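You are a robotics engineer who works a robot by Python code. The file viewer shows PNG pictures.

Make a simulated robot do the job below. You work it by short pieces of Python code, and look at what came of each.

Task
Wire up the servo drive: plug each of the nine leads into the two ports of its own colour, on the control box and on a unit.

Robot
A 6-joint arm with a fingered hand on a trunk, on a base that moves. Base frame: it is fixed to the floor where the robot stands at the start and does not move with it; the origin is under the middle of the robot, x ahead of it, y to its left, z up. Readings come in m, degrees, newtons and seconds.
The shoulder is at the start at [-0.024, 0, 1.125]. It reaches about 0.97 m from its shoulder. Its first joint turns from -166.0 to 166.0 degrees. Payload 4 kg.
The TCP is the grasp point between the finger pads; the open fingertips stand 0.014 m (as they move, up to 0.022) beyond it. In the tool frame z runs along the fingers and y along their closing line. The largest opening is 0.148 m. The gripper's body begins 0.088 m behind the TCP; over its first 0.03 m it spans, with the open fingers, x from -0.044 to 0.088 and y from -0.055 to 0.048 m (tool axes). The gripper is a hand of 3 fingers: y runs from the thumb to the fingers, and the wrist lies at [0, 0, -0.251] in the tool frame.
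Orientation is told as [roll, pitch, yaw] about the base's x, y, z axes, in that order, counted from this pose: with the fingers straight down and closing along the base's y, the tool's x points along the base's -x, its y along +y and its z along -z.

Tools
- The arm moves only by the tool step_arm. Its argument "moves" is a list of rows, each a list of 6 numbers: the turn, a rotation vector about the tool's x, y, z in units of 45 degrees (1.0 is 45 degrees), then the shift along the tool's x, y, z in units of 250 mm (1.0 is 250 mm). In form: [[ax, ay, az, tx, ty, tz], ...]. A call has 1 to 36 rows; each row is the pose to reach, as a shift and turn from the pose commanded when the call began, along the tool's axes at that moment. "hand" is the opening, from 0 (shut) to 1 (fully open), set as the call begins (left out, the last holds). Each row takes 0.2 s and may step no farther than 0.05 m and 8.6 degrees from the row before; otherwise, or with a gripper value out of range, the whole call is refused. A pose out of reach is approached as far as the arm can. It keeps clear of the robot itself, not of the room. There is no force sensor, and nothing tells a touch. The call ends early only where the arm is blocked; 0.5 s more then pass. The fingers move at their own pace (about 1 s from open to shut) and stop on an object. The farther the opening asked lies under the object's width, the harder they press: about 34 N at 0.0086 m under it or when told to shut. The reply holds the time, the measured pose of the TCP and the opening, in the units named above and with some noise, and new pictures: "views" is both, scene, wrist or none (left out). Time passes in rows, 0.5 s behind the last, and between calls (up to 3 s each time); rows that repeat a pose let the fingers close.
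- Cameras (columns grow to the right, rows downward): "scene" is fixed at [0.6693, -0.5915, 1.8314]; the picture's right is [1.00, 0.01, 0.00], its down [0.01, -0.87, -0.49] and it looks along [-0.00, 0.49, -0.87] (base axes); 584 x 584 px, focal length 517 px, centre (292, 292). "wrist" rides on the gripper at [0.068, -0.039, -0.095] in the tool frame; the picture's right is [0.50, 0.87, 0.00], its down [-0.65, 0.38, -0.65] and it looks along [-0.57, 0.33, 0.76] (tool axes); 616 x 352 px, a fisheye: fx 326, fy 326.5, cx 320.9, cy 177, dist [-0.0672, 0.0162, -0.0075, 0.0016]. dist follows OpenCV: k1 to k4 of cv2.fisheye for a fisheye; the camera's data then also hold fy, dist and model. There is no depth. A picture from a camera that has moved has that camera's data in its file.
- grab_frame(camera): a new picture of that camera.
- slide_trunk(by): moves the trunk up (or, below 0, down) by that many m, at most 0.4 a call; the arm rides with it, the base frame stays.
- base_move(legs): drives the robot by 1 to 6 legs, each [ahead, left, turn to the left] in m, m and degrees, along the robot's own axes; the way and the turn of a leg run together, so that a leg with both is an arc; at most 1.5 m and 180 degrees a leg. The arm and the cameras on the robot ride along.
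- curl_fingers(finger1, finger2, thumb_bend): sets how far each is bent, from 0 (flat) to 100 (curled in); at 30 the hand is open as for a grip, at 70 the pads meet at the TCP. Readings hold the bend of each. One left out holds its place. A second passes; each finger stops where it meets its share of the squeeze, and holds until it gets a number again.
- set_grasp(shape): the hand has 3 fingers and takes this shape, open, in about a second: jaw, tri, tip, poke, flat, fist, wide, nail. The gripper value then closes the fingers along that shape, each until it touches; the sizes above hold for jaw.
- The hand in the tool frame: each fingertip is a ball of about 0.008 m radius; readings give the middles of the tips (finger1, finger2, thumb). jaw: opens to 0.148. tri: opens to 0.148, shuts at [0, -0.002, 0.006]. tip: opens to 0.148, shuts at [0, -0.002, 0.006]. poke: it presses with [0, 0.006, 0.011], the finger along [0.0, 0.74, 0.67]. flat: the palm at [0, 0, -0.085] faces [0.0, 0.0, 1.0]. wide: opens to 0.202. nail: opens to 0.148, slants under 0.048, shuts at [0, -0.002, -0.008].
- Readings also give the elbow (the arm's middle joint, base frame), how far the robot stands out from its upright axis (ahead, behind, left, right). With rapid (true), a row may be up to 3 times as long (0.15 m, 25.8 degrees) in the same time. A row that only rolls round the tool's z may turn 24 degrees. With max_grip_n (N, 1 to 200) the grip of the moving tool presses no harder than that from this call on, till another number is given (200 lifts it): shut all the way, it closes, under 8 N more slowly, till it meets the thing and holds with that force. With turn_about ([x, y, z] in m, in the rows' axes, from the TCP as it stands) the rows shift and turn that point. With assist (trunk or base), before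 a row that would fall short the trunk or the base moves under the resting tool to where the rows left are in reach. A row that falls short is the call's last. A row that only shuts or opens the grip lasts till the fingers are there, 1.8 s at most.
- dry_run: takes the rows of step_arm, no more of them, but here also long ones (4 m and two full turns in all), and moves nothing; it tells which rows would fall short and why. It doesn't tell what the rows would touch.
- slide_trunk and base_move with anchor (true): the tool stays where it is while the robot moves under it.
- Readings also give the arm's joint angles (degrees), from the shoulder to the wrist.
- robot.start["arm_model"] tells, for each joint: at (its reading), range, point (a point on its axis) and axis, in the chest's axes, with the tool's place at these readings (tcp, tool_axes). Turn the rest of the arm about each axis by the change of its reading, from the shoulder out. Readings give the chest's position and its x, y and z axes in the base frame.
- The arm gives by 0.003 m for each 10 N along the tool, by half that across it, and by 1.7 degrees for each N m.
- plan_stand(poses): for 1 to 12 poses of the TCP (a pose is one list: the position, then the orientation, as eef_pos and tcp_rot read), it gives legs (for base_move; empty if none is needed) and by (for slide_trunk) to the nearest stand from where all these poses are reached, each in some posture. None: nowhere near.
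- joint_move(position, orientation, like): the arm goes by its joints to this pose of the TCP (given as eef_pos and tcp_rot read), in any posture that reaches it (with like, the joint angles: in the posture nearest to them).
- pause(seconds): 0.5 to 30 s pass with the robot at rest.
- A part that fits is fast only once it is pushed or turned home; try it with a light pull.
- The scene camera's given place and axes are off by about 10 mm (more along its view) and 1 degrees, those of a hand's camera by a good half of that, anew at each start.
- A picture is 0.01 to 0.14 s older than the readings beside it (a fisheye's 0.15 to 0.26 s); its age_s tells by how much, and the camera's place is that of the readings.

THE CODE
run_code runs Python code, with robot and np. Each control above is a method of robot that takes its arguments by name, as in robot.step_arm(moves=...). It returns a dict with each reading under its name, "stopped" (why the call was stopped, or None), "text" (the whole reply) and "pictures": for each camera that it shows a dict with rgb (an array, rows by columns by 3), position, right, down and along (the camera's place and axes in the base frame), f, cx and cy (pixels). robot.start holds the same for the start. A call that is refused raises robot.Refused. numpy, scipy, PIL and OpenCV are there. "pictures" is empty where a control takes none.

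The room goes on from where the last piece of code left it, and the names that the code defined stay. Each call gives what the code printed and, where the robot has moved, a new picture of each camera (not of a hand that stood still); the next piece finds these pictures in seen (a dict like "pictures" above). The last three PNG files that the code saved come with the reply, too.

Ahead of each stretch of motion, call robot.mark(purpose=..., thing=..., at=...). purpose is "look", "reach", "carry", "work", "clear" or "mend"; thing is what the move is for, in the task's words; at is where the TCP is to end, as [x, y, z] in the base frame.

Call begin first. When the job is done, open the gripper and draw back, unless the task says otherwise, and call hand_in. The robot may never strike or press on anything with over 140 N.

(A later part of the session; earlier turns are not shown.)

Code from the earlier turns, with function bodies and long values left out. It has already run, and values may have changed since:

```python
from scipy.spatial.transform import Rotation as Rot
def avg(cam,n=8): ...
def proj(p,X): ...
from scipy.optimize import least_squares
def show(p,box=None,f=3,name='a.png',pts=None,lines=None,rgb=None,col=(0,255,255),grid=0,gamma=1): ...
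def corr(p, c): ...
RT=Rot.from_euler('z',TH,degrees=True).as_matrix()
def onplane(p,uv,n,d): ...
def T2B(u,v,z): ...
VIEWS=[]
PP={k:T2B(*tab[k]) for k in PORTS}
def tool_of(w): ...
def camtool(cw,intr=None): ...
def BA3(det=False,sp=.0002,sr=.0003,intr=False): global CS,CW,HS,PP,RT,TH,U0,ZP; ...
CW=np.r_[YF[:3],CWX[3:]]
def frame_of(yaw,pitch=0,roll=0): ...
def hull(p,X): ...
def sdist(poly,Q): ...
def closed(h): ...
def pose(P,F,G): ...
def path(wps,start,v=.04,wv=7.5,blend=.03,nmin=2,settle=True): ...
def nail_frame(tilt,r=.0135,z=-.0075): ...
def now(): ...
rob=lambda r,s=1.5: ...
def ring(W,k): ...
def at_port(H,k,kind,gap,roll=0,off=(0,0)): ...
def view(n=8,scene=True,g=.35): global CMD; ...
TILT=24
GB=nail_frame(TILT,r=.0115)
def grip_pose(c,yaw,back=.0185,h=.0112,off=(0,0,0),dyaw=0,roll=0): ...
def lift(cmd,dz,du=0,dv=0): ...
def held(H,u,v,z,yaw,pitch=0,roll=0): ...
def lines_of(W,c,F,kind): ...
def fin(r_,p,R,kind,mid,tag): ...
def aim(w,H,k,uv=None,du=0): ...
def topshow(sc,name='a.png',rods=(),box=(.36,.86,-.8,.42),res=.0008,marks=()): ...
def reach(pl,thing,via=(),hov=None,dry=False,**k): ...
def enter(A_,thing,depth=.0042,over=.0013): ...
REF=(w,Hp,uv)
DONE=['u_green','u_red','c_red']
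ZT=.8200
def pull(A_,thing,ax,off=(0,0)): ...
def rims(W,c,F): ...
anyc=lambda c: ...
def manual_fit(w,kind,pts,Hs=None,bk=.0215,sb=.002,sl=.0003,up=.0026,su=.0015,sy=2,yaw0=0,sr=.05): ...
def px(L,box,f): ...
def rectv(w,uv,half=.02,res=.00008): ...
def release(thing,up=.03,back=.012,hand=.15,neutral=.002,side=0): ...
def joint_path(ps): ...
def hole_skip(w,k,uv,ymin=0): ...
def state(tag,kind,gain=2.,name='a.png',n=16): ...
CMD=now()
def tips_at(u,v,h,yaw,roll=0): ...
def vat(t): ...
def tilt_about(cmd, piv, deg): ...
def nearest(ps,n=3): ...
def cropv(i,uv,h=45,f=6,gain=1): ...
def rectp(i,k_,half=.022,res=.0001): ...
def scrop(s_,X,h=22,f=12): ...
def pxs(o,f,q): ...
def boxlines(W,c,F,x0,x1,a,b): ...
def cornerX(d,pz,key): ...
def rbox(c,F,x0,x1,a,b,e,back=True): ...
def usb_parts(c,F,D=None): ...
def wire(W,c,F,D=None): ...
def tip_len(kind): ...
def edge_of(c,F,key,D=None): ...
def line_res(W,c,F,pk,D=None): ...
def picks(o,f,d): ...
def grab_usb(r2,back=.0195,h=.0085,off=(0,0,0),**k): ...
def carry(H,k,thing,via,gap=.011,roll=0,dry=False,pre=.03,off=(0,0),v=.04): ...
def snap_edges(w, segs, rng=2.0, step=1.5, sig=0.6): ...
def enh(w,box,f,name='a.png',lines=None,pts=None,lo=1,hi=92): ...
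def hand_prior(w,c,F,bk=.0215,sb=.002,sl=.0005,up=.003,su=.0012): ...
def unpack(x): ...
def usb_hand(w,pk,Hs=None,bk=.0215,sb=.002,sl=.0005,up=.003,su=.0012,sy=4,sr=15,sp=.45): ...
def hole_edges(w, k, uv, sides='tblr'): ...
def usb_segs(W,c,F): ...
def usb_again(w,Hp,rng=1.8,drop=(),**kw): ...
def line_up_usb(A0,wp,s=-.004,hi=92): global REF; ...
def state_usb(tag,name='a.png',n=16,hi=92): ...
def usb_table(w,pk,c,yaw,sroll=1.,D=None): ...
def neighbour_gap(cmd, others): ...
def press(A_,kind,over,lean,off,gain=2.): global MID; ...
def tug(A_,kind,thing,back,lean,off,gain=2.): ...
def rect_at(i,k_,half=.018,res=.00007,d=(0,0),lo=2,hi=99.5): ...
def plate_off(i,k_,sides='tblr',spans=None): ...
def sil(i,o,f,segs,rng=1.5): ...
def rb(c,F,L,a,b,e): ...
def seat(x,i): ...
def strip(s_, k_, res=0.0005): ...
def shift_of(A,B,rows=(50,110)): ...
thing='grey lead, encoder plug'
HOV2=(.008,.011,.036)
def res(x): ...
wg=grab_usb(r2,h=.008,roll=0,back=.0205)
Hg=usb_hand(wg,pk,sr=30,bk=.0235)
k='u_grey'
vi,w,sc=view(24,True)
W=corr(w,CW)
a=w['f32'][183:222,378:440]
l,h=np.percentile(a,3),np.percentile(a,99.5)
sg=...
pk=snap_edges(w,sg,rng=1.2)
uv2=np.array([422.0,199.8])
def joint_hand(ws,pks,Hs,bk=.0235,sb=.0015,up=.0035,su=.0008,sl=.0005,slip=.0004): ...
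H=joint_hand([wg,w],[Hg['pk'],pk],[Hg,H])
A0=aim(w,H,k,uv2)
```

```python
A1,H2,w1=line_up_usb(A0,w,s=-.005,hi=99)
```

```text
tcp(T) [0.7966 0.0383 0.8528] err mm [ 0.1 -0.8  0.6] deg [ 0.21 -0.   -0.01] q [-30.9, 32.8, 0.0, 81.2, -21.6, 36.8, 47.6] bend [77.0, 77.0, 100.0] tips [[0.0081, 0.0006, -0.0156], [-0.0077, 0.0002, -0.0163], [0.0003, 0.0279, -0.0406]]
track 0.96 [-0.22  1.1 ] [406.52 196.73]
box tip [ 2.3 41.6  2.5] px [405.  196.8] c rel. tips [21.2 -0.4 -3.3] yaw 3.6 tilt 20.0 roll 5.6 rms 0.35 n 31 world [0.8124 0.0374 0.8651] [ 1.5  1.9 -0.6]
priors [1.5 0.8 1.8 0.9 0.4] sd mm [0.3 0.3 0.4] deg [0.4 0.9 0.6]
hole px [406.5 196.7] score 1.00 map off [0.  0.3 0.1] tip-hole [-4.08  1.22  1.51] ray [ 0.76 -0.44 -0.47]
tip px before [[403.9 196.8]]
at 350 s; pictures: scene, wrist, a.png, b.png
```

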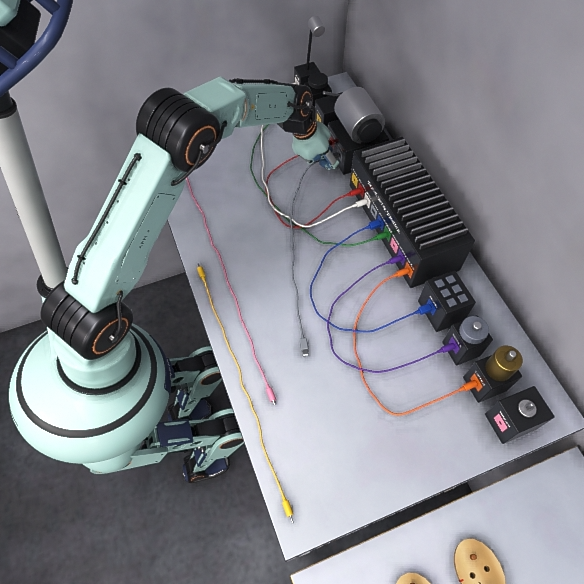

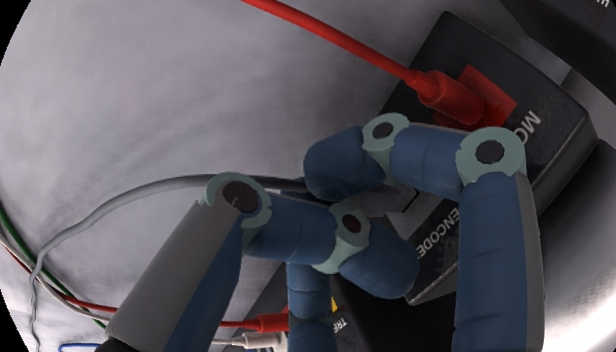

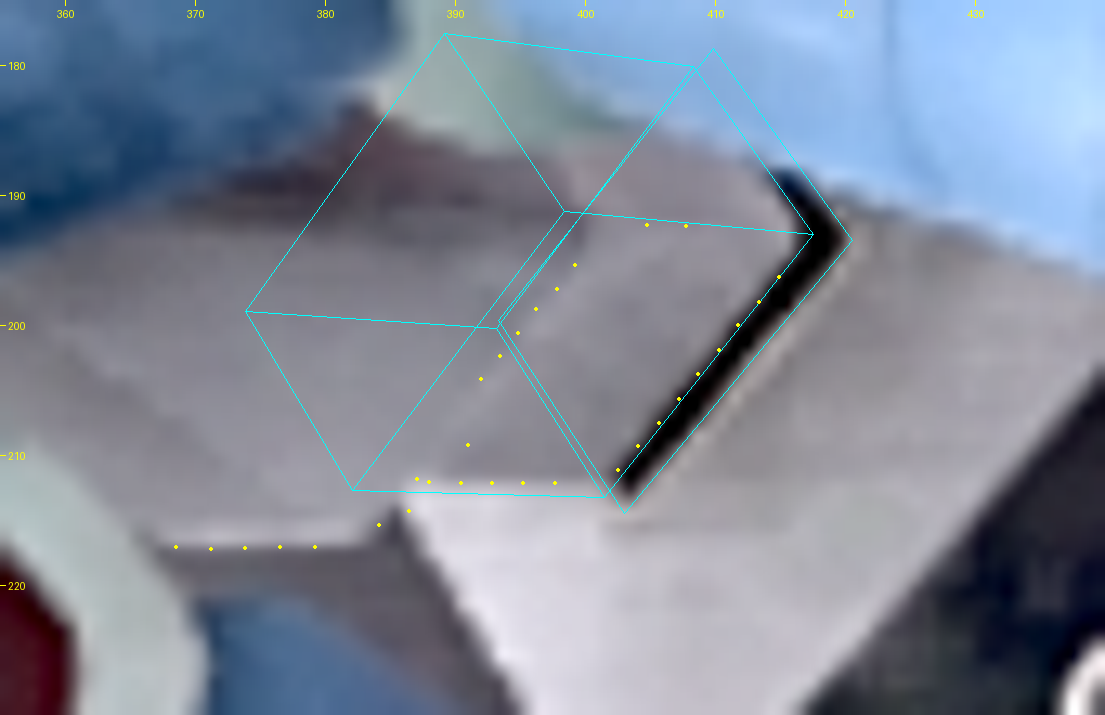

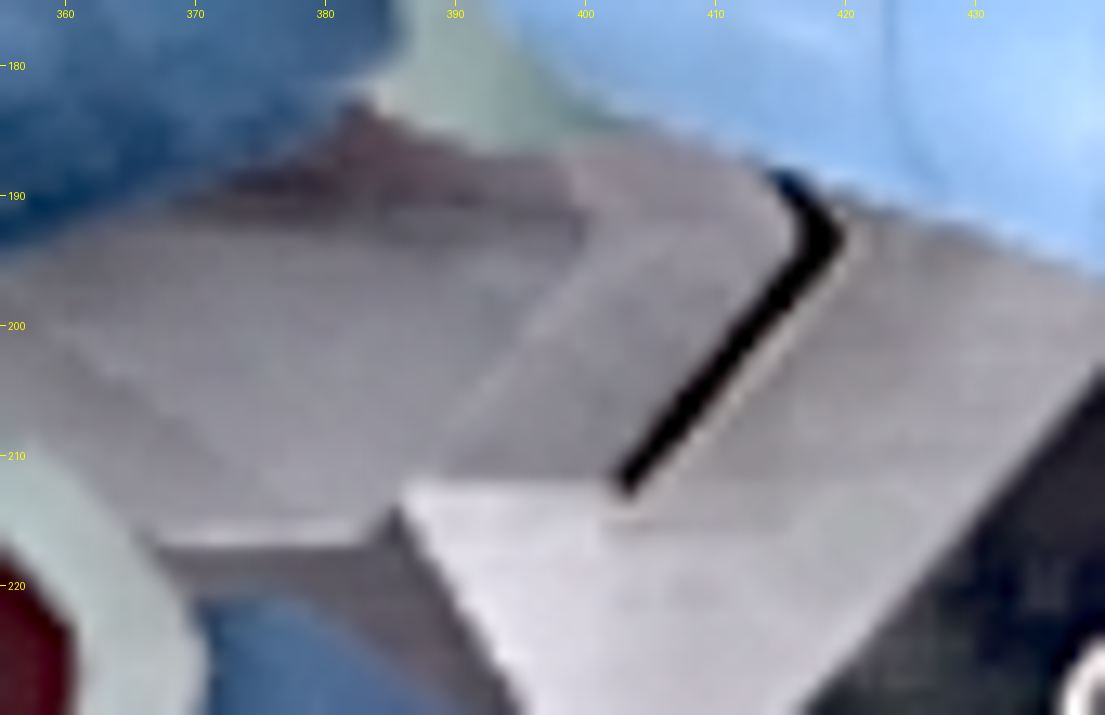

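```python
A1=aim(w1,A0['H'],k,REF[2]-np.array([1.0,.1]))
enter(A1,thing,depth=.007,over=.0018); w,sc,uv=state_usb('entered',hi=99)
```

```text
hole px [405.5 196.6] score 1.00 map off [ 0.  -0.1 -0.3] tip-hole [-4.08  1.62  1.95] ray [ 0.76 -0.44 -0.47]
tcp(T) [0.8051 0.037  0.8502] err mm [-2.7 -0.3  0.1] deg [-0.17  0.13  0.02] q [-30.5, 34.3, 0.0, 78.7, -21.1, 38.1, 46.4] bend [78.0, 77.0, 100.0] tips [[0.0081, 0.0006, -0.0156], [-0.0083, -0.0001, -0.0159], [0.0003, 0.028, -0.0412]]
track 0.95 [-0.13  0.3 ] [398.46 199.32]
entered flush centre rel. tips [29.2 -0.2 -1.2]
at 351 s; pictures: scene, wrist, a.png
```

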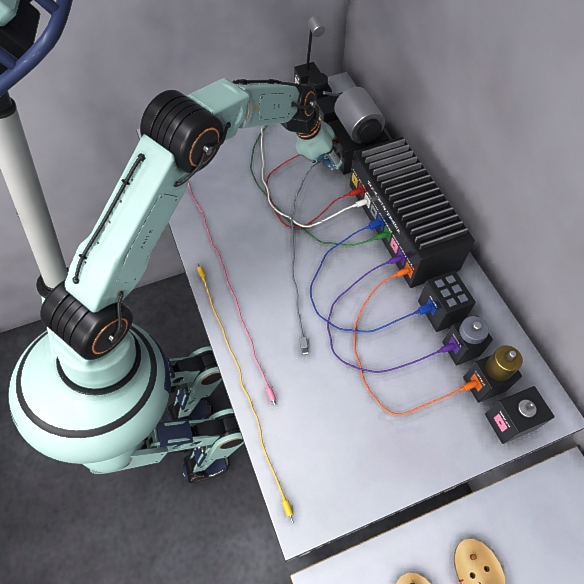

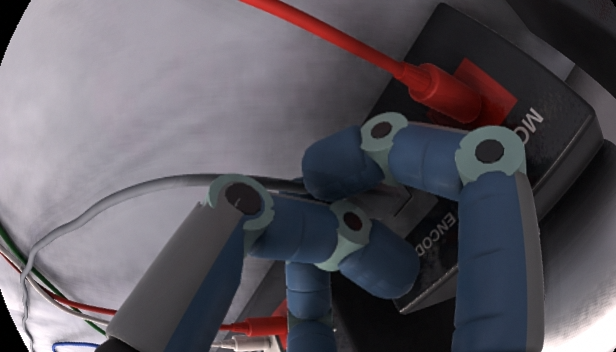

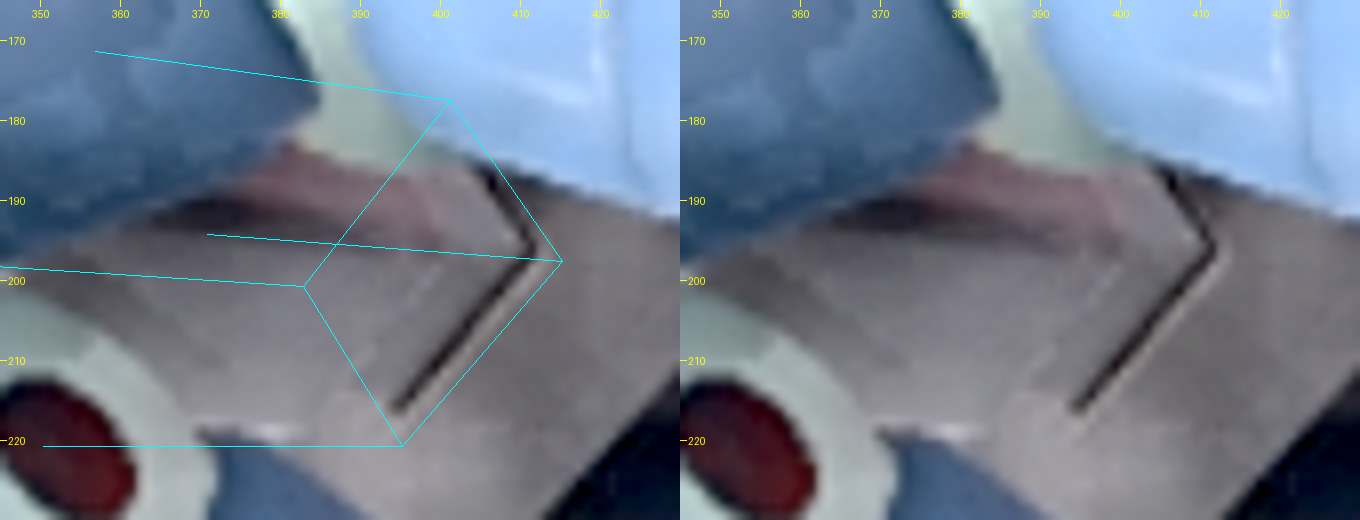

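```python
off=(.0002,.0012); w,sc,uv=press(A1,'usb',.012,4,off); print(neighbour_gap(now(),['u_red']))
```

```text
tcp(T) [0.8199 0.0372 0.8519] err mm [-5.2 -0.4  0. ] deg [ 0.08 -0.07 -0.16] q [-30.5, 34.6, 0.0, 79.2, -26.4, 34.4, 50.8] bend [80.0, 79.0, 100.0] tips [[0.0073, -0.0063, -0.0186], [-0.0089, -0.0042, -0.0189], [0.0004, 0.0286, -0.0407]]
track 0.84 [-0.45 -0.24] [369.65 191.35]
pressed flush centre rel. tips [21.7 -0.2 -3.2]
[([0.034, 0.02, -0.02, 0.009], 'gap 0.0018 h 0.052'), ([0.048, 0.027, -0.043, 0.011], 'gap 0.0030 h 0.075')]
{'u_red': (np.float64(8.1), [0.034, 0.02, -0.02])}
at 354 s; pictures: scene, wrist, a.png
```

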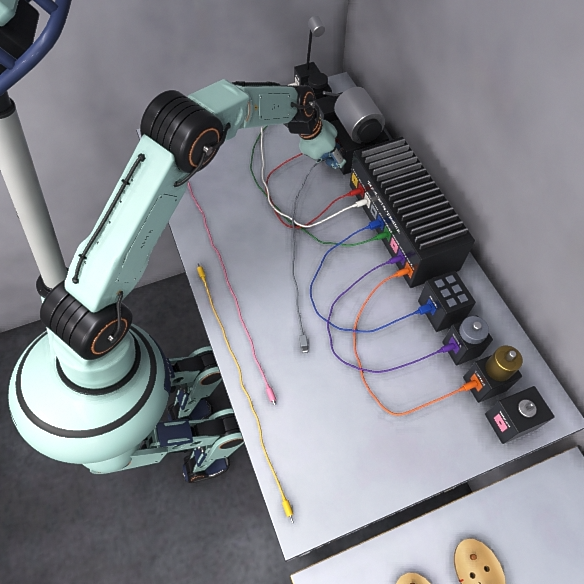

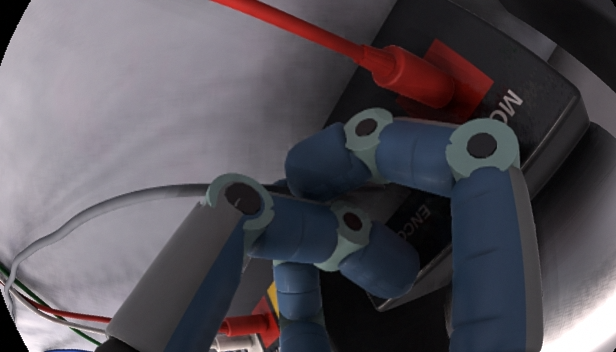

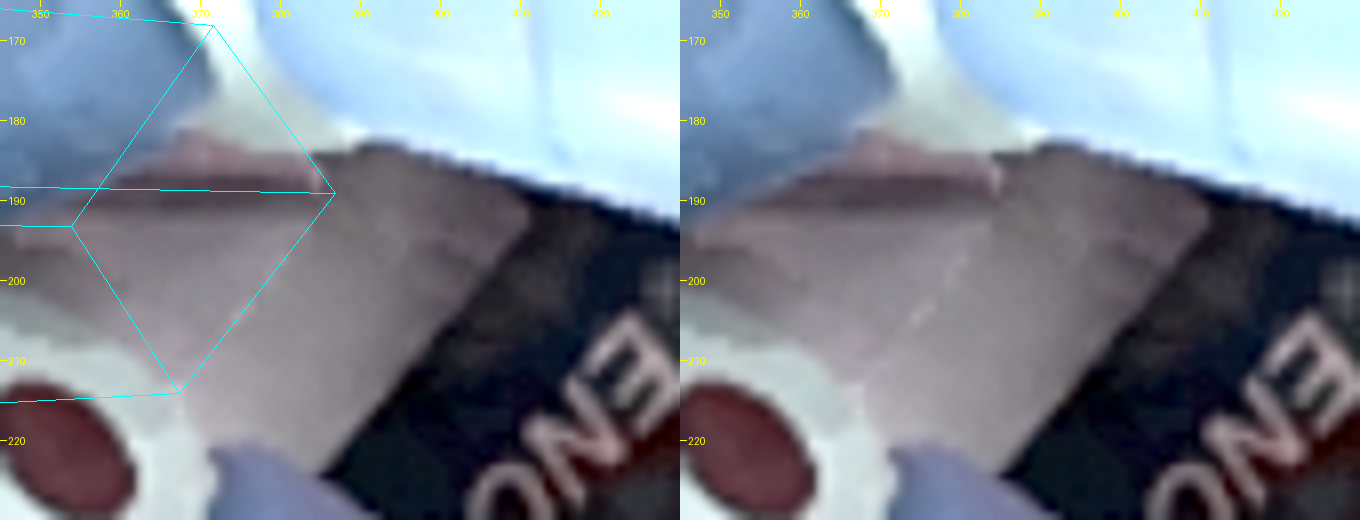

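```python
w,sc,uv=tug(A1,'usb',thing,.003,4,off); sc=avg('scene',12); topshow(sc,'b.png',box=(.46,.70,-.52,-.2),res=.0003)
def nominal(tilt,roll=0,yaw=0,kind='usb'):
    Ft=nail_frame(tilt)[1]@Rot.from_euler('xz',[-roll,yaw],degrees=True).as_matrix(); mid=np.array([0,.0005,-.0145]); return dict(ct=mid+Ft@[.0222,0,-.0032],Ft=Ft,kind=kind,mid=mid)
for tl in(21,27,32):
    for rl in(-4,0,4):
        print(tl,rl,[{a:b[0].item() for a,b in neighbour_gap(at_port(nominal(tl,rl),'c_grey','usb',gap),['c_bl','c_wh']).items()} for gap in(.003,-.005,-.014)])
```

```text
tcp(T) [0.8115 0.037  0.8521] err mm [ 1.4 -0.6  0.3] deg [ 0.06  0.06 -0.1 ] q [-30.9, 33.2, 0.0, 81.8, -27.4, 33.4, 52.3] bend [77.0, 77.0, 100.0] tips [[0.0087, 0.0016, -0.0165], [-0.0099, 0.0006, -0.0158], [0.0004, 0.0286, -0.0407]]
track 0.94 [ 0.01 -0.07] [384.62 190.34]
pulled flush centre rel. tips [23.3  0.6 -3.7]
21 -4 [{'c_bl': 2.9, 'c_wh': -0.2}, {'c_bl': 1.3, 'c_wh': -2.4}, {'c_bl': 1.3, 'c_wh': -2.4}]
21 0 [{'c_bl': 0.7, 'c_wh': 1.9}, {'c_bl': -1.1, 'c_wh': 0.1}, {'c_bl': -1.1, 'c_wh': 0.1}]
21 4 [{'c_bl': -1.4, 'c_wh': 4.1}, {'c_bl': -3.6, 'c_wh': 2.5}, {'c_bl': -3.6, 'c_wh': 2.5}]
27 -4 [{'c_bl': 4.9, 'c_wh': 1.9}, {'c_bl': 2.2, 'c_wh': -0.7}, {'c_bl': 1.6, 'c_wh': -0.8}]
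27 0 [{'c_bl': 2.8, 'c_wh': 4.0}, {'c_bl': 0.5, 'c_wh': 1.7}, {'c_bl': 0.5, 'c_wh': 1.7}]
27 4 [{'c_bl': 0.7, 'c_wh': 6.1}, {'c_bl': -1.9, 'c_wh': 3.5}, {'c_bl': -2.0, 'c_wh': 2.9}]
32 -4 [{'c_bl': 5.7, 'c_wh': 3.5}, {'c_bl': 2.4, 'c_wh': 0.7}, {'c_bl': 1.8, 'c_wh': 0.5}]
32 0 [{'c_bl': 4.5, 'c_wh': 5.7}, {'c_bl': 1.9, 'c_wh': 3.1}, {'c_bl': 1.6, 'c_wh': 2.9}]
32 4 [{'c_bl': 2.4, 'c_wh': 6.3}, {'c_bl': -0.5, 'c_wh': 3.7}, {'c_bl': -0.7, 'c_wh': 3.2}]
at 355 s; pictures: scene, wrist, a.png, b.png
```

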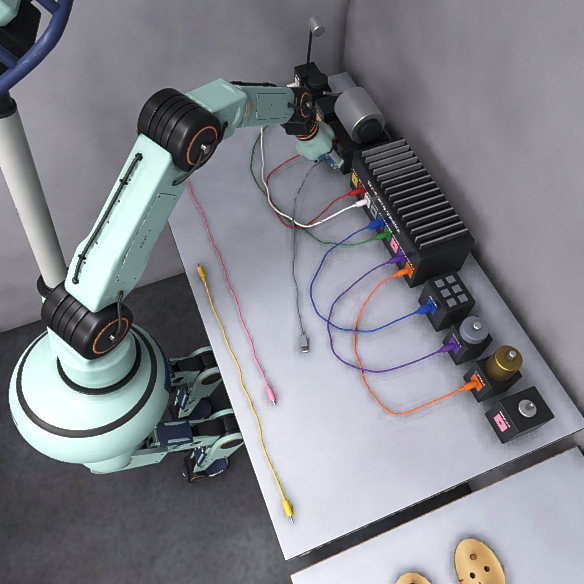

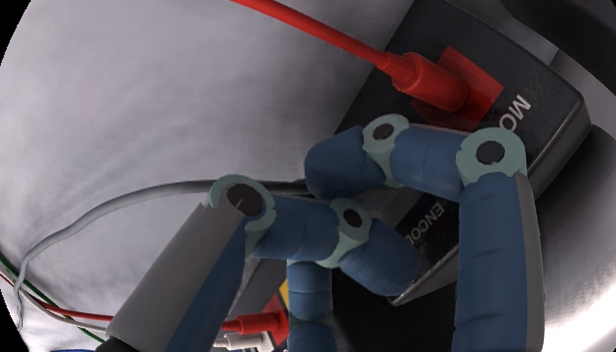

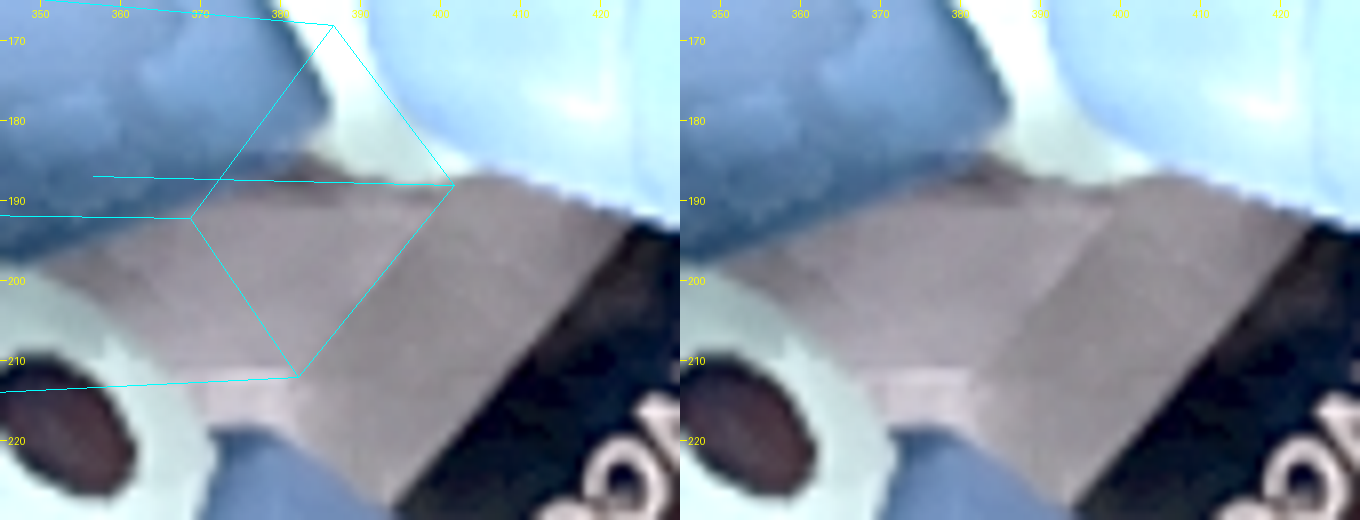

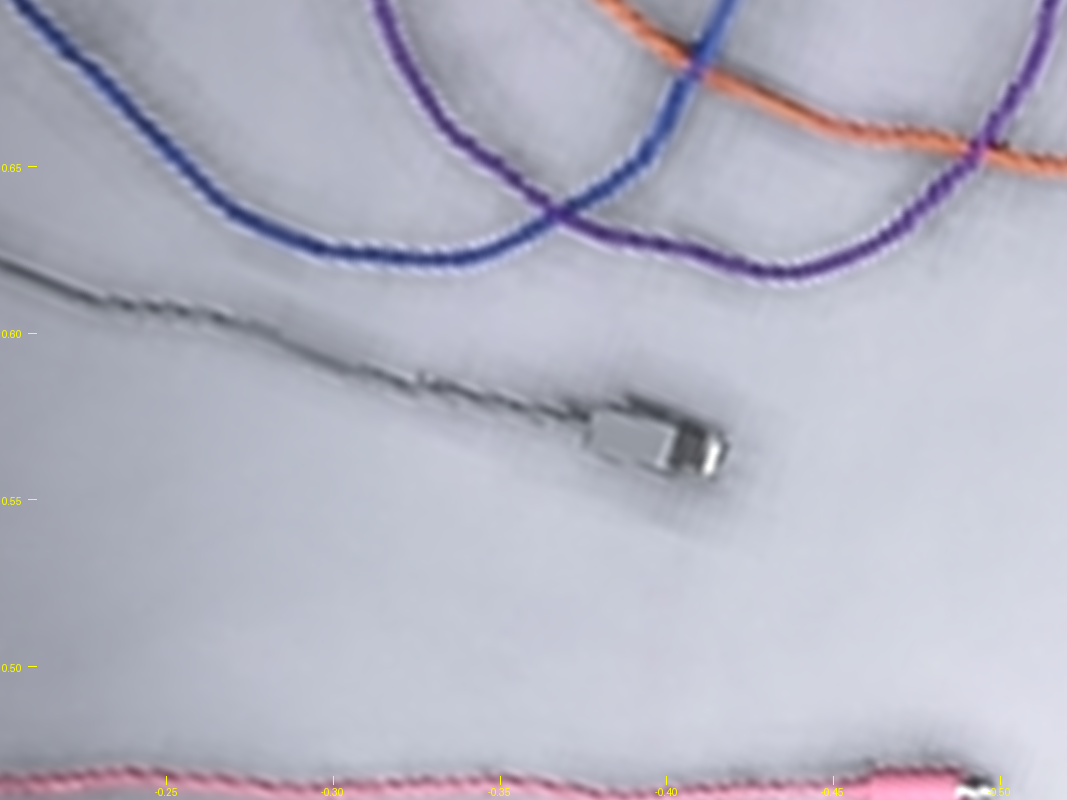

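```python
DONE.append('u_grey'); print(GB[0],TILT)
TILT=29; GB=nail_frame(TILT,r=.0115)
pr=dict(c=T2B(.566,-.391,ZT+.006),yaw=-103); via=[pose(T2B(.725,-.01,.945),frame_of(-20),GB),pose(T2B(.61,-.25,.935),frame_of(-82),GB)]
n0=lift(CMD,0,.002); w1=lift(n0,.03,-.014); hv=grip_pose(pr['c'],pr['yaw'],off=HOV2,back=.0205,h=.008)
ps=path([w1]+via+[lift(hv,.028),hv,grip_pose(pr['c'],pr['yaw'],back=.0205,h=.008)],CMD,.045,8,.03); J=joint_path(ps)
if J[:,6].max()<1e-3:
    release(thing); thing='grey lead, control box plug'
    reach(pr,thing,via=via,back=.0205,h=.008,hov=HOV2)
    vi,w,sc=view(24); W=corr(w,CW); enh(w,(235,85,365,175),9,'a.png',lines=wire(W,pr['c'],frame_of(pr['yaw'])),hi=99); enh(w,(235,85,365,175),9,'b.png',hi=99)
```

```text
[ 0.       0.00575 -0.0075 ] 24
min |j5| 34 max step [ 6.  5.  5.  8.  6. 13.] range [-38.   6.  82. -44.  34.  52.] [ -2.  32. 123. -28.  62. 138.] err 0.0
clear: box 0.031 table 0.037 wall 0.289 rows 18
tcp(T) [ 0.5794 -0.3818  0.8551] err mm [-0.4 -1.8  0.4] deg [ 0.1  -0.08 -0.14] q [-1.0, 11.0, 0.0, 120.7, -37.3, 51.1, 131.7] bend [69.0, 69.0, 100.0] tips [[0.0171, 0.0097, -0.0072], [-0.0169, 0.0094, -0.0072], [-0.0006, 0.0287, -0.0395]]
at 362 s; pictures: scene, wrist, a.png, b.png
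```

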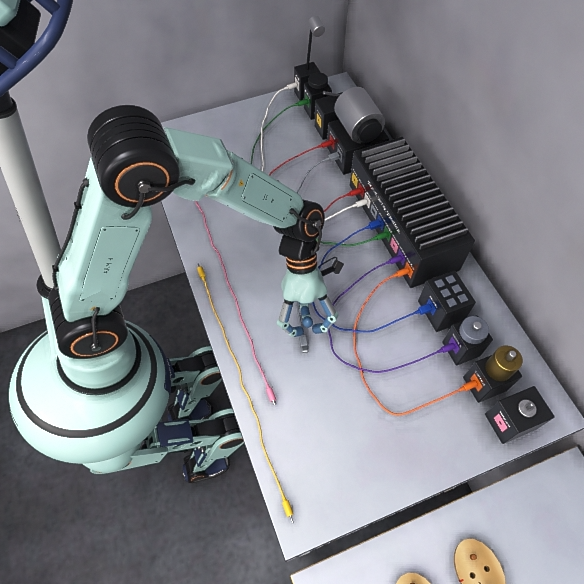

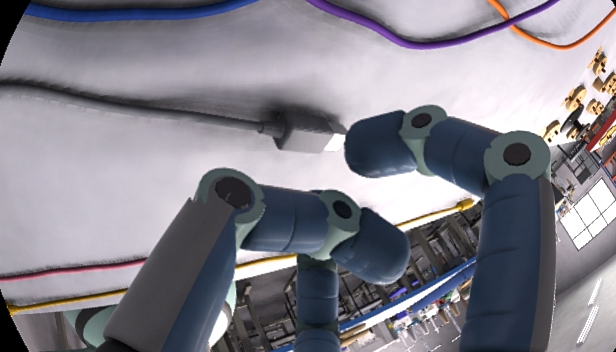

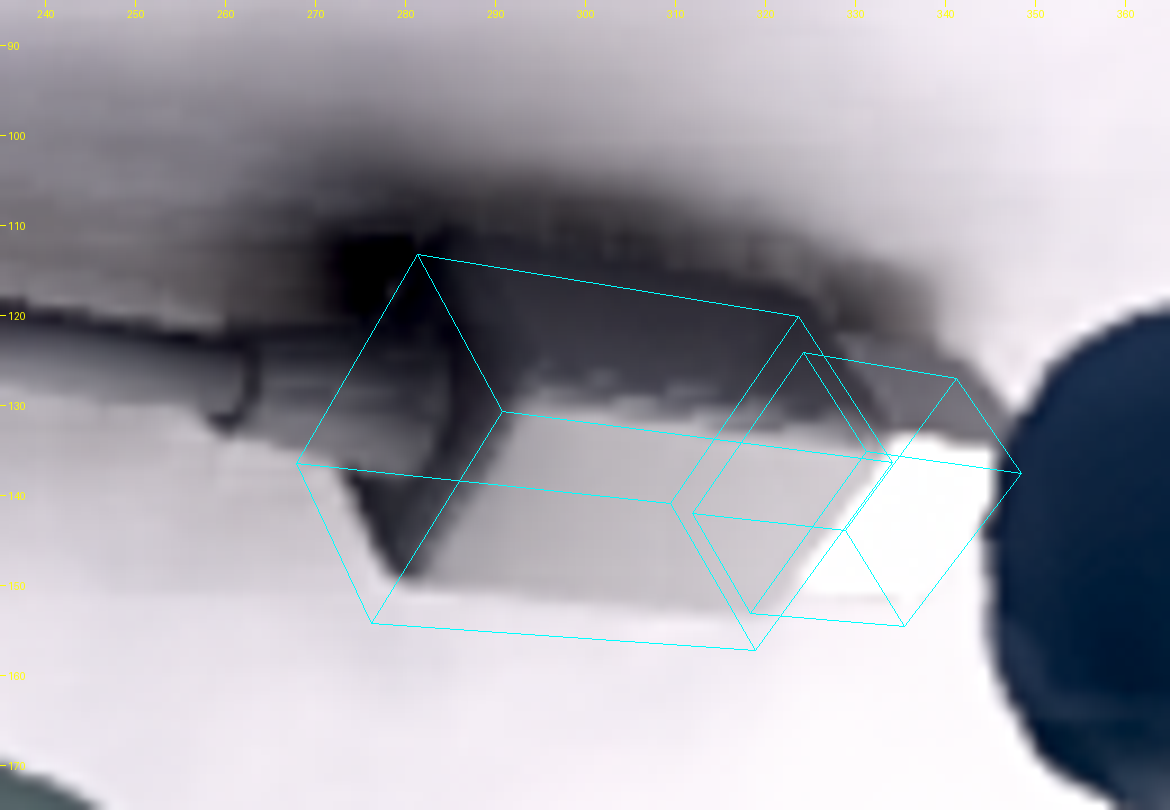

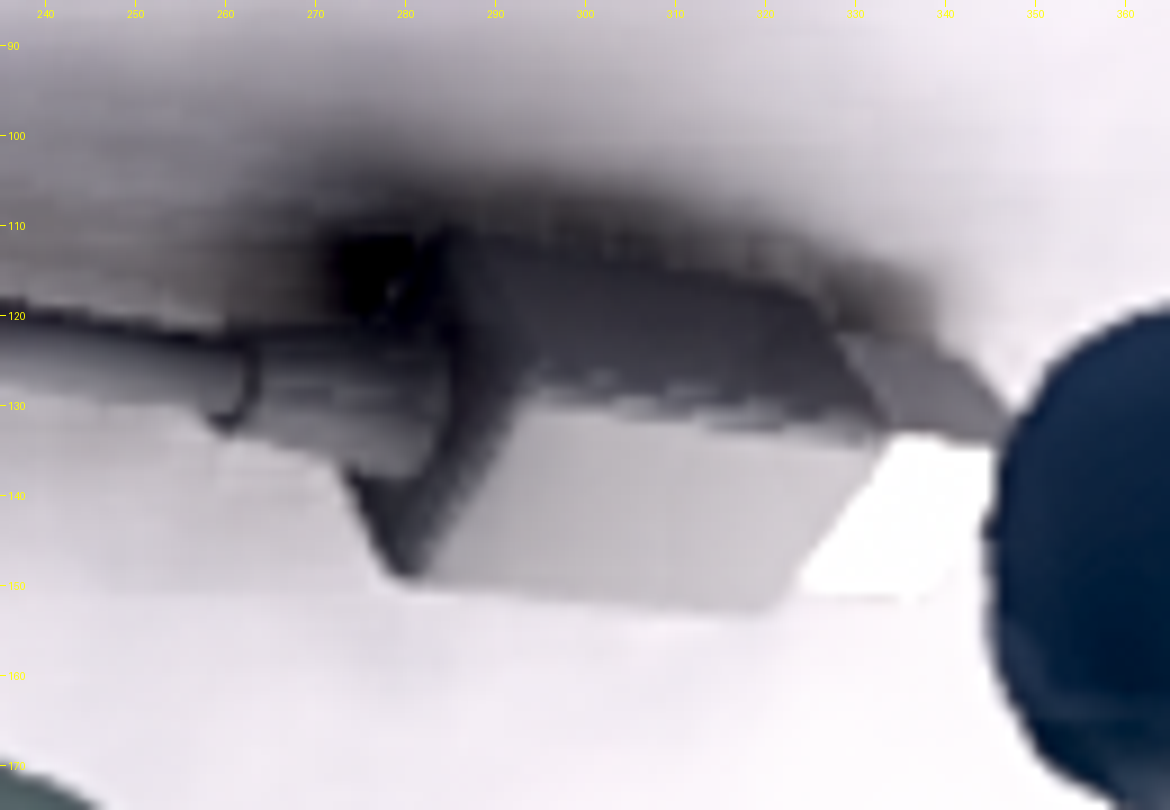

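```python
sg=picks((235,85),9,{'bx+-':[(500,236),(790,292)],'b--z':[(348,490),(385,562)],'bx-+':[(440,590),(750,615)],'b+y+':[(880,455),(805,570)],'b++z':[(840,345),(880,410)],'mx-+':[(820,597),(900,600)],'mx++':[(900,432),(985,445)],'m++z':[(965,365),(1000,400)],'mx+-':[(850,332),(925,342)]})
pk=snap_edges(w,sg,rng=1.5); pk[1]=[q for Q in snap_edges(w,picks((235,85),9,{0:[(250,437),(330,458)]}),rng=1.5).values() for q in Q]
r2=usb_table(w,pk,pr['c'],-103)
enh(w,(235,85,365,175),9,'a.png',lines=wire(W,r2['c'],r2['F'])+lines_of(W,r2['c'],r2['F'],'usb')[1:2],pts=[q for Q in pk.values() for q in Q],hi=99)
```

```text
box plug [ 0.568  -0.3912  0.8257] yaw -104.2 roll 0.4 cost 38.2 [ 0.1  0.3  0.   0.1 -0.1 -0.1  0.7 -0.1  0.1  0.5  0.7  0.2  0.5  0.3
  1.2  1.2  1.   1.2 -0.3 -0.3 -0.1 -0.  -0.3 -0.5 -0.4 -0.2 -0.1 -0.1
 -0.6 -0.5 -0.3 -0.2 -0.   0.2  0.5  0.   0.2  0.2  0.1  0.1  0.1 -0.6
 -0.6 -0.3 -0.2 -0.5 -0.2  0.2  0.5 -0.4 -0.1 -0.  -0.5 -0.3 -0.2  0.3
  0.7  0.5  0.2 -0.   1.7 -0.2 -0.2  0.1 -0.2  0.6]
at 362 s; pictures: a.png
```

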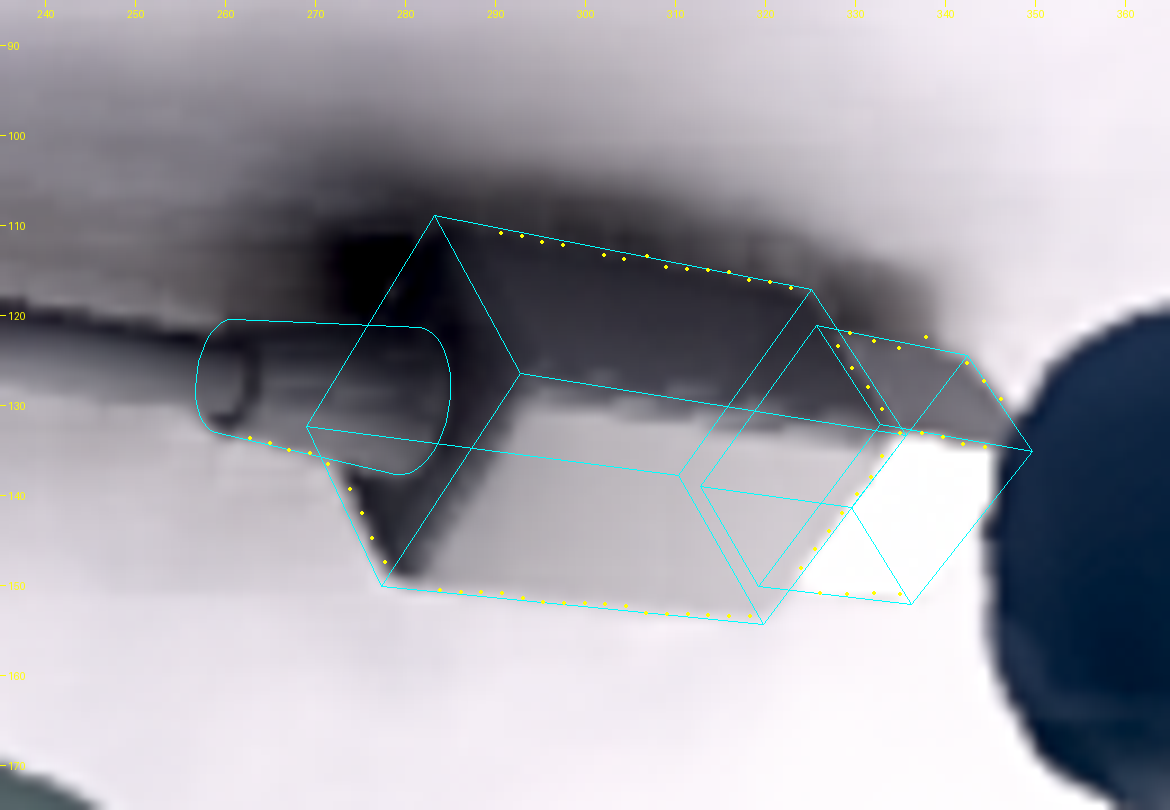

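```python
wg=grab_usb(r2,h=.008,roll=-1.5,back=.021)
enh(wg,(330,160,425,220),12,'a.png',hi=97)
```

```text
[[0.5877, -0.3796, 0.0095], [0.5548, -0.371, 0.0103]]
before [[-16.0, 16.2, 3.8], [-16.4, -17.7, 4.5]]
tcp(T) [ 0.5721 -0.3706  0.819 ] err mm [-1.2 -1.1  0.4] deg [-0.13 -0.02 -0.11] q [-2.4, 15.5, 0.0, 121.5, -38.2, 49.0, 136.3] bend [77.0, 77.0, 100.0] tips [[0.0081, 0.0013, -0.0145], [-0.0075, -0.0005, -0.0167], [0.0, 0.0282, -0.0395]]
at 365 s; pictures: scene, wrist, a.png
```

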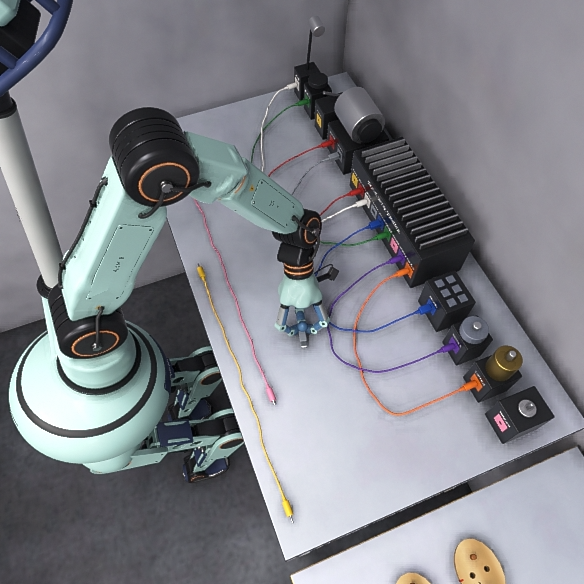

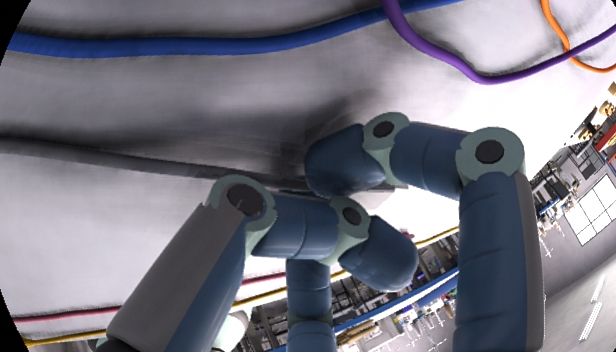

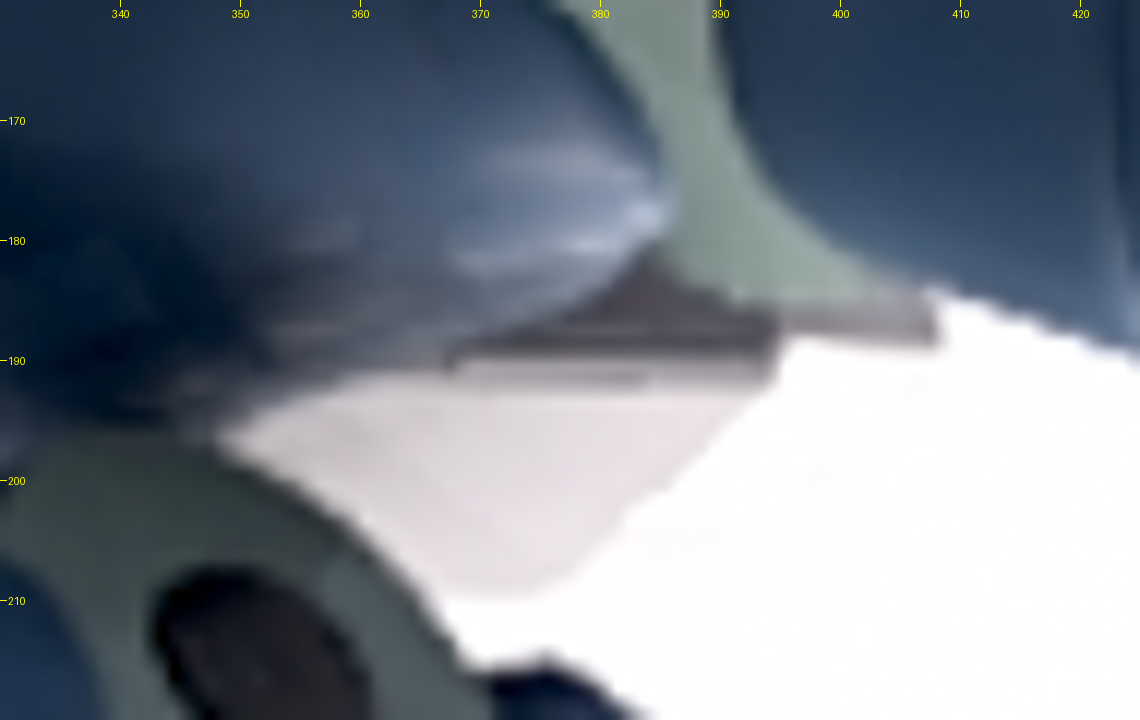

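```python
W=corr(wg,CW)
sg=picks((330,160),12,{'b+y+':[(745,410),(595,550)],'bx-+':[(460,595),(530,598)],'mx++':[(805,338),(920,347)]})
pk=snap_edges(wg,sg); pk.update(picks((330,160),12,{'bx++':[(480,366),(600,370),(740,374)],'m++z':[(930,300),(940,335)]})); Hg=usb_hand(wg,pk,sr=30,bk=.0222,sb=.001,su=.0008)
enh(wg,(330,160,425,220),12,'a.png',hi=97,lines=wire(W,Hg['c'],Hg['F']),pts=Hg['E'][:,1:])
k='c_grey'
for gap in(.011,.003,-.003,-.012): print(gap,neighbour_gap(at_port(Hg,k,'usb',gap),['c_bl','c_wh']))
viaG=[(.573,-.375,.045,-100),(.635,-.27,.115,-55),(.72,-.175,.10,-12)]
wps=[held(Hg,q[0],q[1],ZT+q[2],q[3]) for q in viaG]+[at_port(Hg,k,'usb',.04,off=(0,.008)),at_port(Hg,k,'usb',.011),at_port(Hg,k,'usb',-.02)]; ps=path(wps,CMD,.04,7.5,.025); _=joint_path(ps)
```

```text
box tip [ 0.1 39.7  8.1] px [396.3 189.5] c rel. tips [22.  -0.4 -2.9] yaw -0.1 tilt 27.4 roll -4.8 rms 0.26 n 19 world [ 0.5688 -0.385   0.8306] [-104.4    1.7    3.4]
priors [ 0.2 -0.1  0.2 -0.  -0.2] sd mm [0.4 0.5 0.6] deg [0.8 0.7 0.8]
0.011 {'c_bl': (np.float64(6.8), [-0.017, 0.01, -0.008]), 'c_wh': (np.float64(1.8), [0.034, 0.02, -0.02])}
0.003 {'c_bl': (np.float64(4.1), [-0.034, 0.02, -0.02]), 'c_wh': (np.float64(0.2), [0.034, 0.02, -0.02])}
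-0.003 {'c_bl': (np.float64(2.4), [-0.017, 0.01, -0.008]), 'c_wh': (np.float64(-2.1), [0.034, 0.02, -0.02])}
-0.012 {'c_bl': (np.float64(1.5), [-0.017, 0.01, -0.008]), 'c_wh': (np.float64(-2.3), [0.034, 0.02, -0.02])}
min |j5| 23 max step [3. 5. 6. 4. 5. 8.] range [-21.   2.  96. -45.  23.  39.] [ -3.  25. 121. -32.  54. 133.] err 0.0
at 365 s; pictures: a.png
```

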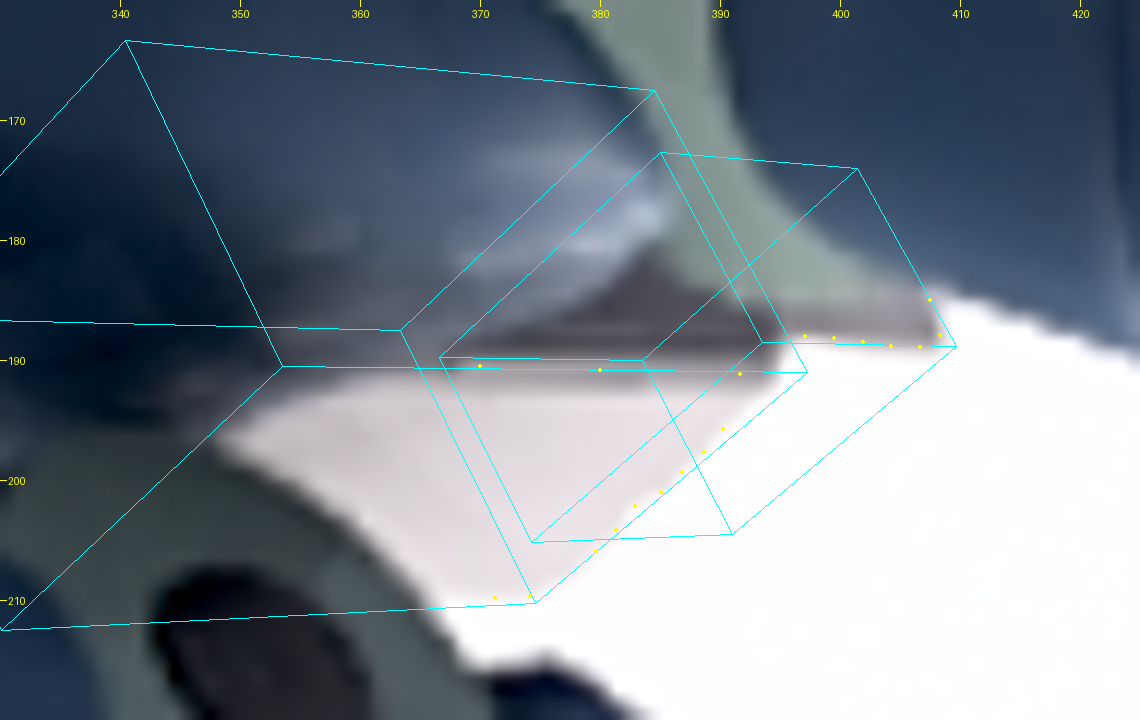

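```python
CT=camtool(CW); n_=np.array([.5,-.866,0]); tip=np.array(wg['st']['fingertips'][0])
def onpl(uv,off): return onplane(CT,np.array([uv],float),n_,tip@n_+off)[0]
for hw in(.007,.0085,.010):
    J1=onpl((384,129.5),hw)-hw*n_; J2=onpl((489,152),hw)-hw*n_; print(hw,(J1*1000).round(1),(J2*1000).round(1),'links',(np.linalg.norm(J1-tip)*1000).round(1),(np.linalg.norm(J2-J1)*1000).round(1))
J1=onpl((384,129.5),.0085)-.0085*n_; J2=onpl((489,152),.0085)-.0085*n_
def ball(c,r_):
    g=np.random.RandomState(0).randn(600,3); g/=np.linalg.norm(g,axis=1)[:,None]; return c+r_*g
L=[closed(hull(CT,np.r_[ball(tip,.008),ball(J1,.008)])),closed(hull(CT,np.r_[ball(J1,.008),ball(J2,.0085)]))]
show(VIEWS[136][0],(280,90,540,220),4.5,'a.png',lines=L,gamma=.7)
```

```text
0.007 [ 26.8  12.1 -11.7] [ 47.3  23.9 -38.1] links 21.8 35.4
0.0085 [ 27.   12.2 -13.9] [ 46.9  23.7 -39.6] links 21.9 34.4
0.01 [ 27.3  12.4 -16.2] [ 46.6  23.5 -41.1] links 22.2 33.5
at 365 s; pictures: a.png
```

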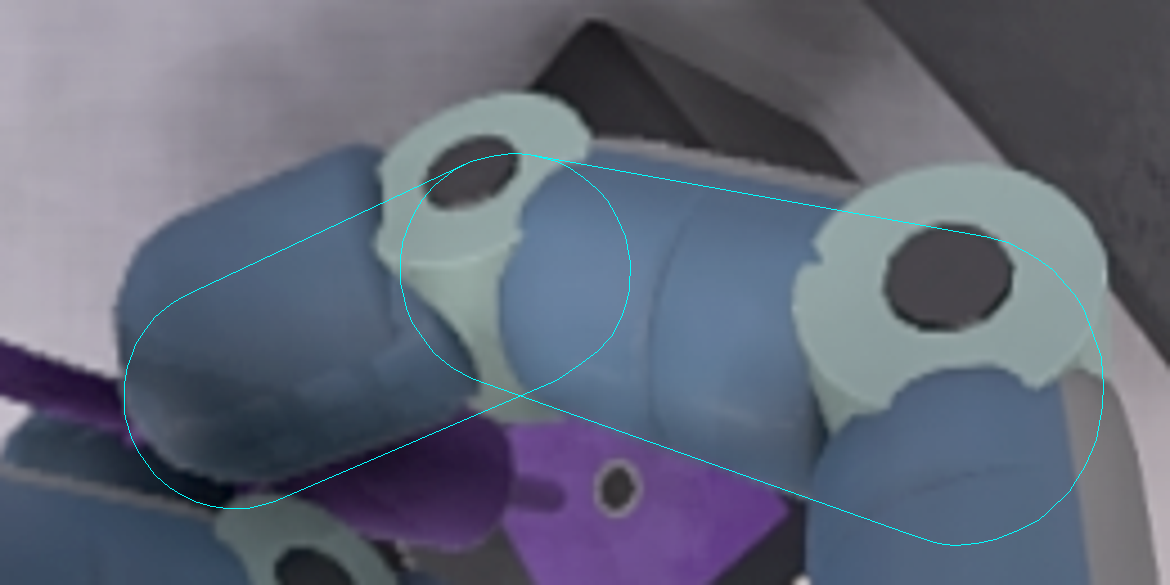

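```python
wv=VIEWS[136][0]
def cyl(c,n,r_,hw,m=24,k_=5):
    a=np.cross(n,[0,0,1.]); a/=np.linalg.norm(a); b=np.cross(n,a); t=np.linspace(0,2*np.pi,m,endpoint=False)
    return np.concatenate([c+s_*n+r_*(np.cos(t)[:,None]*a+np.sin(t)[:,None]*b) for s_ in np.linspace(-hw,hw,k_)])
# outline of the near cap and the far end of the joint's barrel
cap=pxs((280,90),4.5,[(385,165),(440,112),(510,92),(565,102),(590,135),(378,240),(420,262),(480,258)]); far=pxs((280,90),4.5,[(500,422),(550,420)])
def res(x):
    n=np.array([np.cos(x[5]),np.sin(x[5]),0]); C=cyl(x[:3],n,x[3],x[4],48,2)
    return np.r_[sdist(hull(CT,C[48:]),cap),sdist(hull(CT,C),far),(proj(CT,x[:3]+x[4]*n)[0]-pxs((280,90),4.5,(472,173))),(x[:3]-tip)@n/.001,(x[5]+np.radians(60))/.1,(np.linalg.norm(x[:3]-tip)-.022)/.002]
o=least_squares(res,np.r_[.027,.012,-.016,.0067,.01,-1.05],x_scale=[.001]*5+[.1]); x=o.x; print((x[:5]*1000).round(1),np.degrees(x[5]),o.fun.round(1))
nJ=np.array([np.cos(x[5]),np.sin(x[5]),0]); JC=cyl(x[:3],nJ,x[3],x[4]); show(wv,(280,90,540,220),4.5,'a.png',lines=[closed(hull(CT,JC)),closed(hull(CT,JC[-24:]))],gamma=.7)
def joint_gap(cmd,others,dt=(0,0,0)):
    p,R=cmd; X=(p+np.r_[JC+dt,(JC+dt)*[-1,1,1]]@R.T)@RT; out={}
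    for k_ in others:
        c=PP[k_]@RT; s=U0-X[:,0]; dy=X[:,1]-c[1]; dz=X[:,2]-c[2]+.0003+.03*np.clip(s,0,1); box=k_[2:] in('bl','grey')
        body=np.hypot(np.maximum(abs(dy)-.006,0),np.maximum(abs(dz)-.005,0))-.0012 if box else np.hypot(dy,dz)-.0063
        g1=np.where(s<.026,body,np.hypot(np.maximum(body,0),s-.026)); g2=np.hypot(dy,dz)-np.interp(s,[.026,.0364,.0365],[.0036,.0026,.0022]); out[k_]=round(float(np.minimum(g1,g2).min())*1000,1)
    return out
for i in range(120,len(VIEWS)):
    w_=VIEWS[i][0]; p,R=tool_of(w_); q=p@RT
    if q[0]>.79 and -.31<q[1]<-.18: print(i,round(w_['st']['clock']),joint_gap((p,R),['c_green'] if q[1]>-.25 else ['c_or']))
for rl in(0,2.5):
  for gap,ln in((.011,0),(.003,0),(-.003,0),(-.008,4),(-.016,8)): print(rl,gap,joint_gap(tilt_about(at_port(Hg,k,'usb',gap,roll=rl),Hg['mid'],ln),['c_bl','c_wh']))
```

```text
[ 27.5  12.4 -12.9   8.3   7.9] -60.27808236807458 [-0.3  1.1  0.4 -0.3 -0.2 -1.3  0.2  1.4  0.3 -0.2  0.6 -0.1 -0.  -0.
  0.2]
130 282 {'c_green': 3.7}
131 284 {'c_green': -0.4}
132 286 {'c_green': -2.0}
133 288 {'c_green': -1.2}
144 322 {'c_or': 2.0}
145 323 {'c_or': -1.7}
146 325 {'c_or': -4.0}
147 327 {'c_or': -3.4}
148 328 {'c_or': -4.0}
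0 0.011 {'c_bl': -0.7, 'c_wh': -1.2}
0 0.003 {'c_bl': -0.8, 'c_wh': -1.7}
0 -0.003 {'c_bl': -1.7, 'c_wh': -3.7}
0 -0.008 {'c_bl': -1.9, 'c_wh': -5.6}
0 -0.016 {'c_bl': -1.7, 'c_wh': -5.4}
2.5 0.011 {'c_bl': -1.5, 'c_wh': -1.2}
2.5 0.003 {'c_bl': -1.7, 'c_wh': -1.9}
2.5 -0.003 {'c_bl': -2.7, 'c_wh': -3.1}
2.5 -0.008 {'c_bl': -2.7, 'c_wh': -4.9}
2.5 -0.016 {'c_bl': -2.3, 'c_wh': -5.1}
at 365 s; pictures: a.png
```

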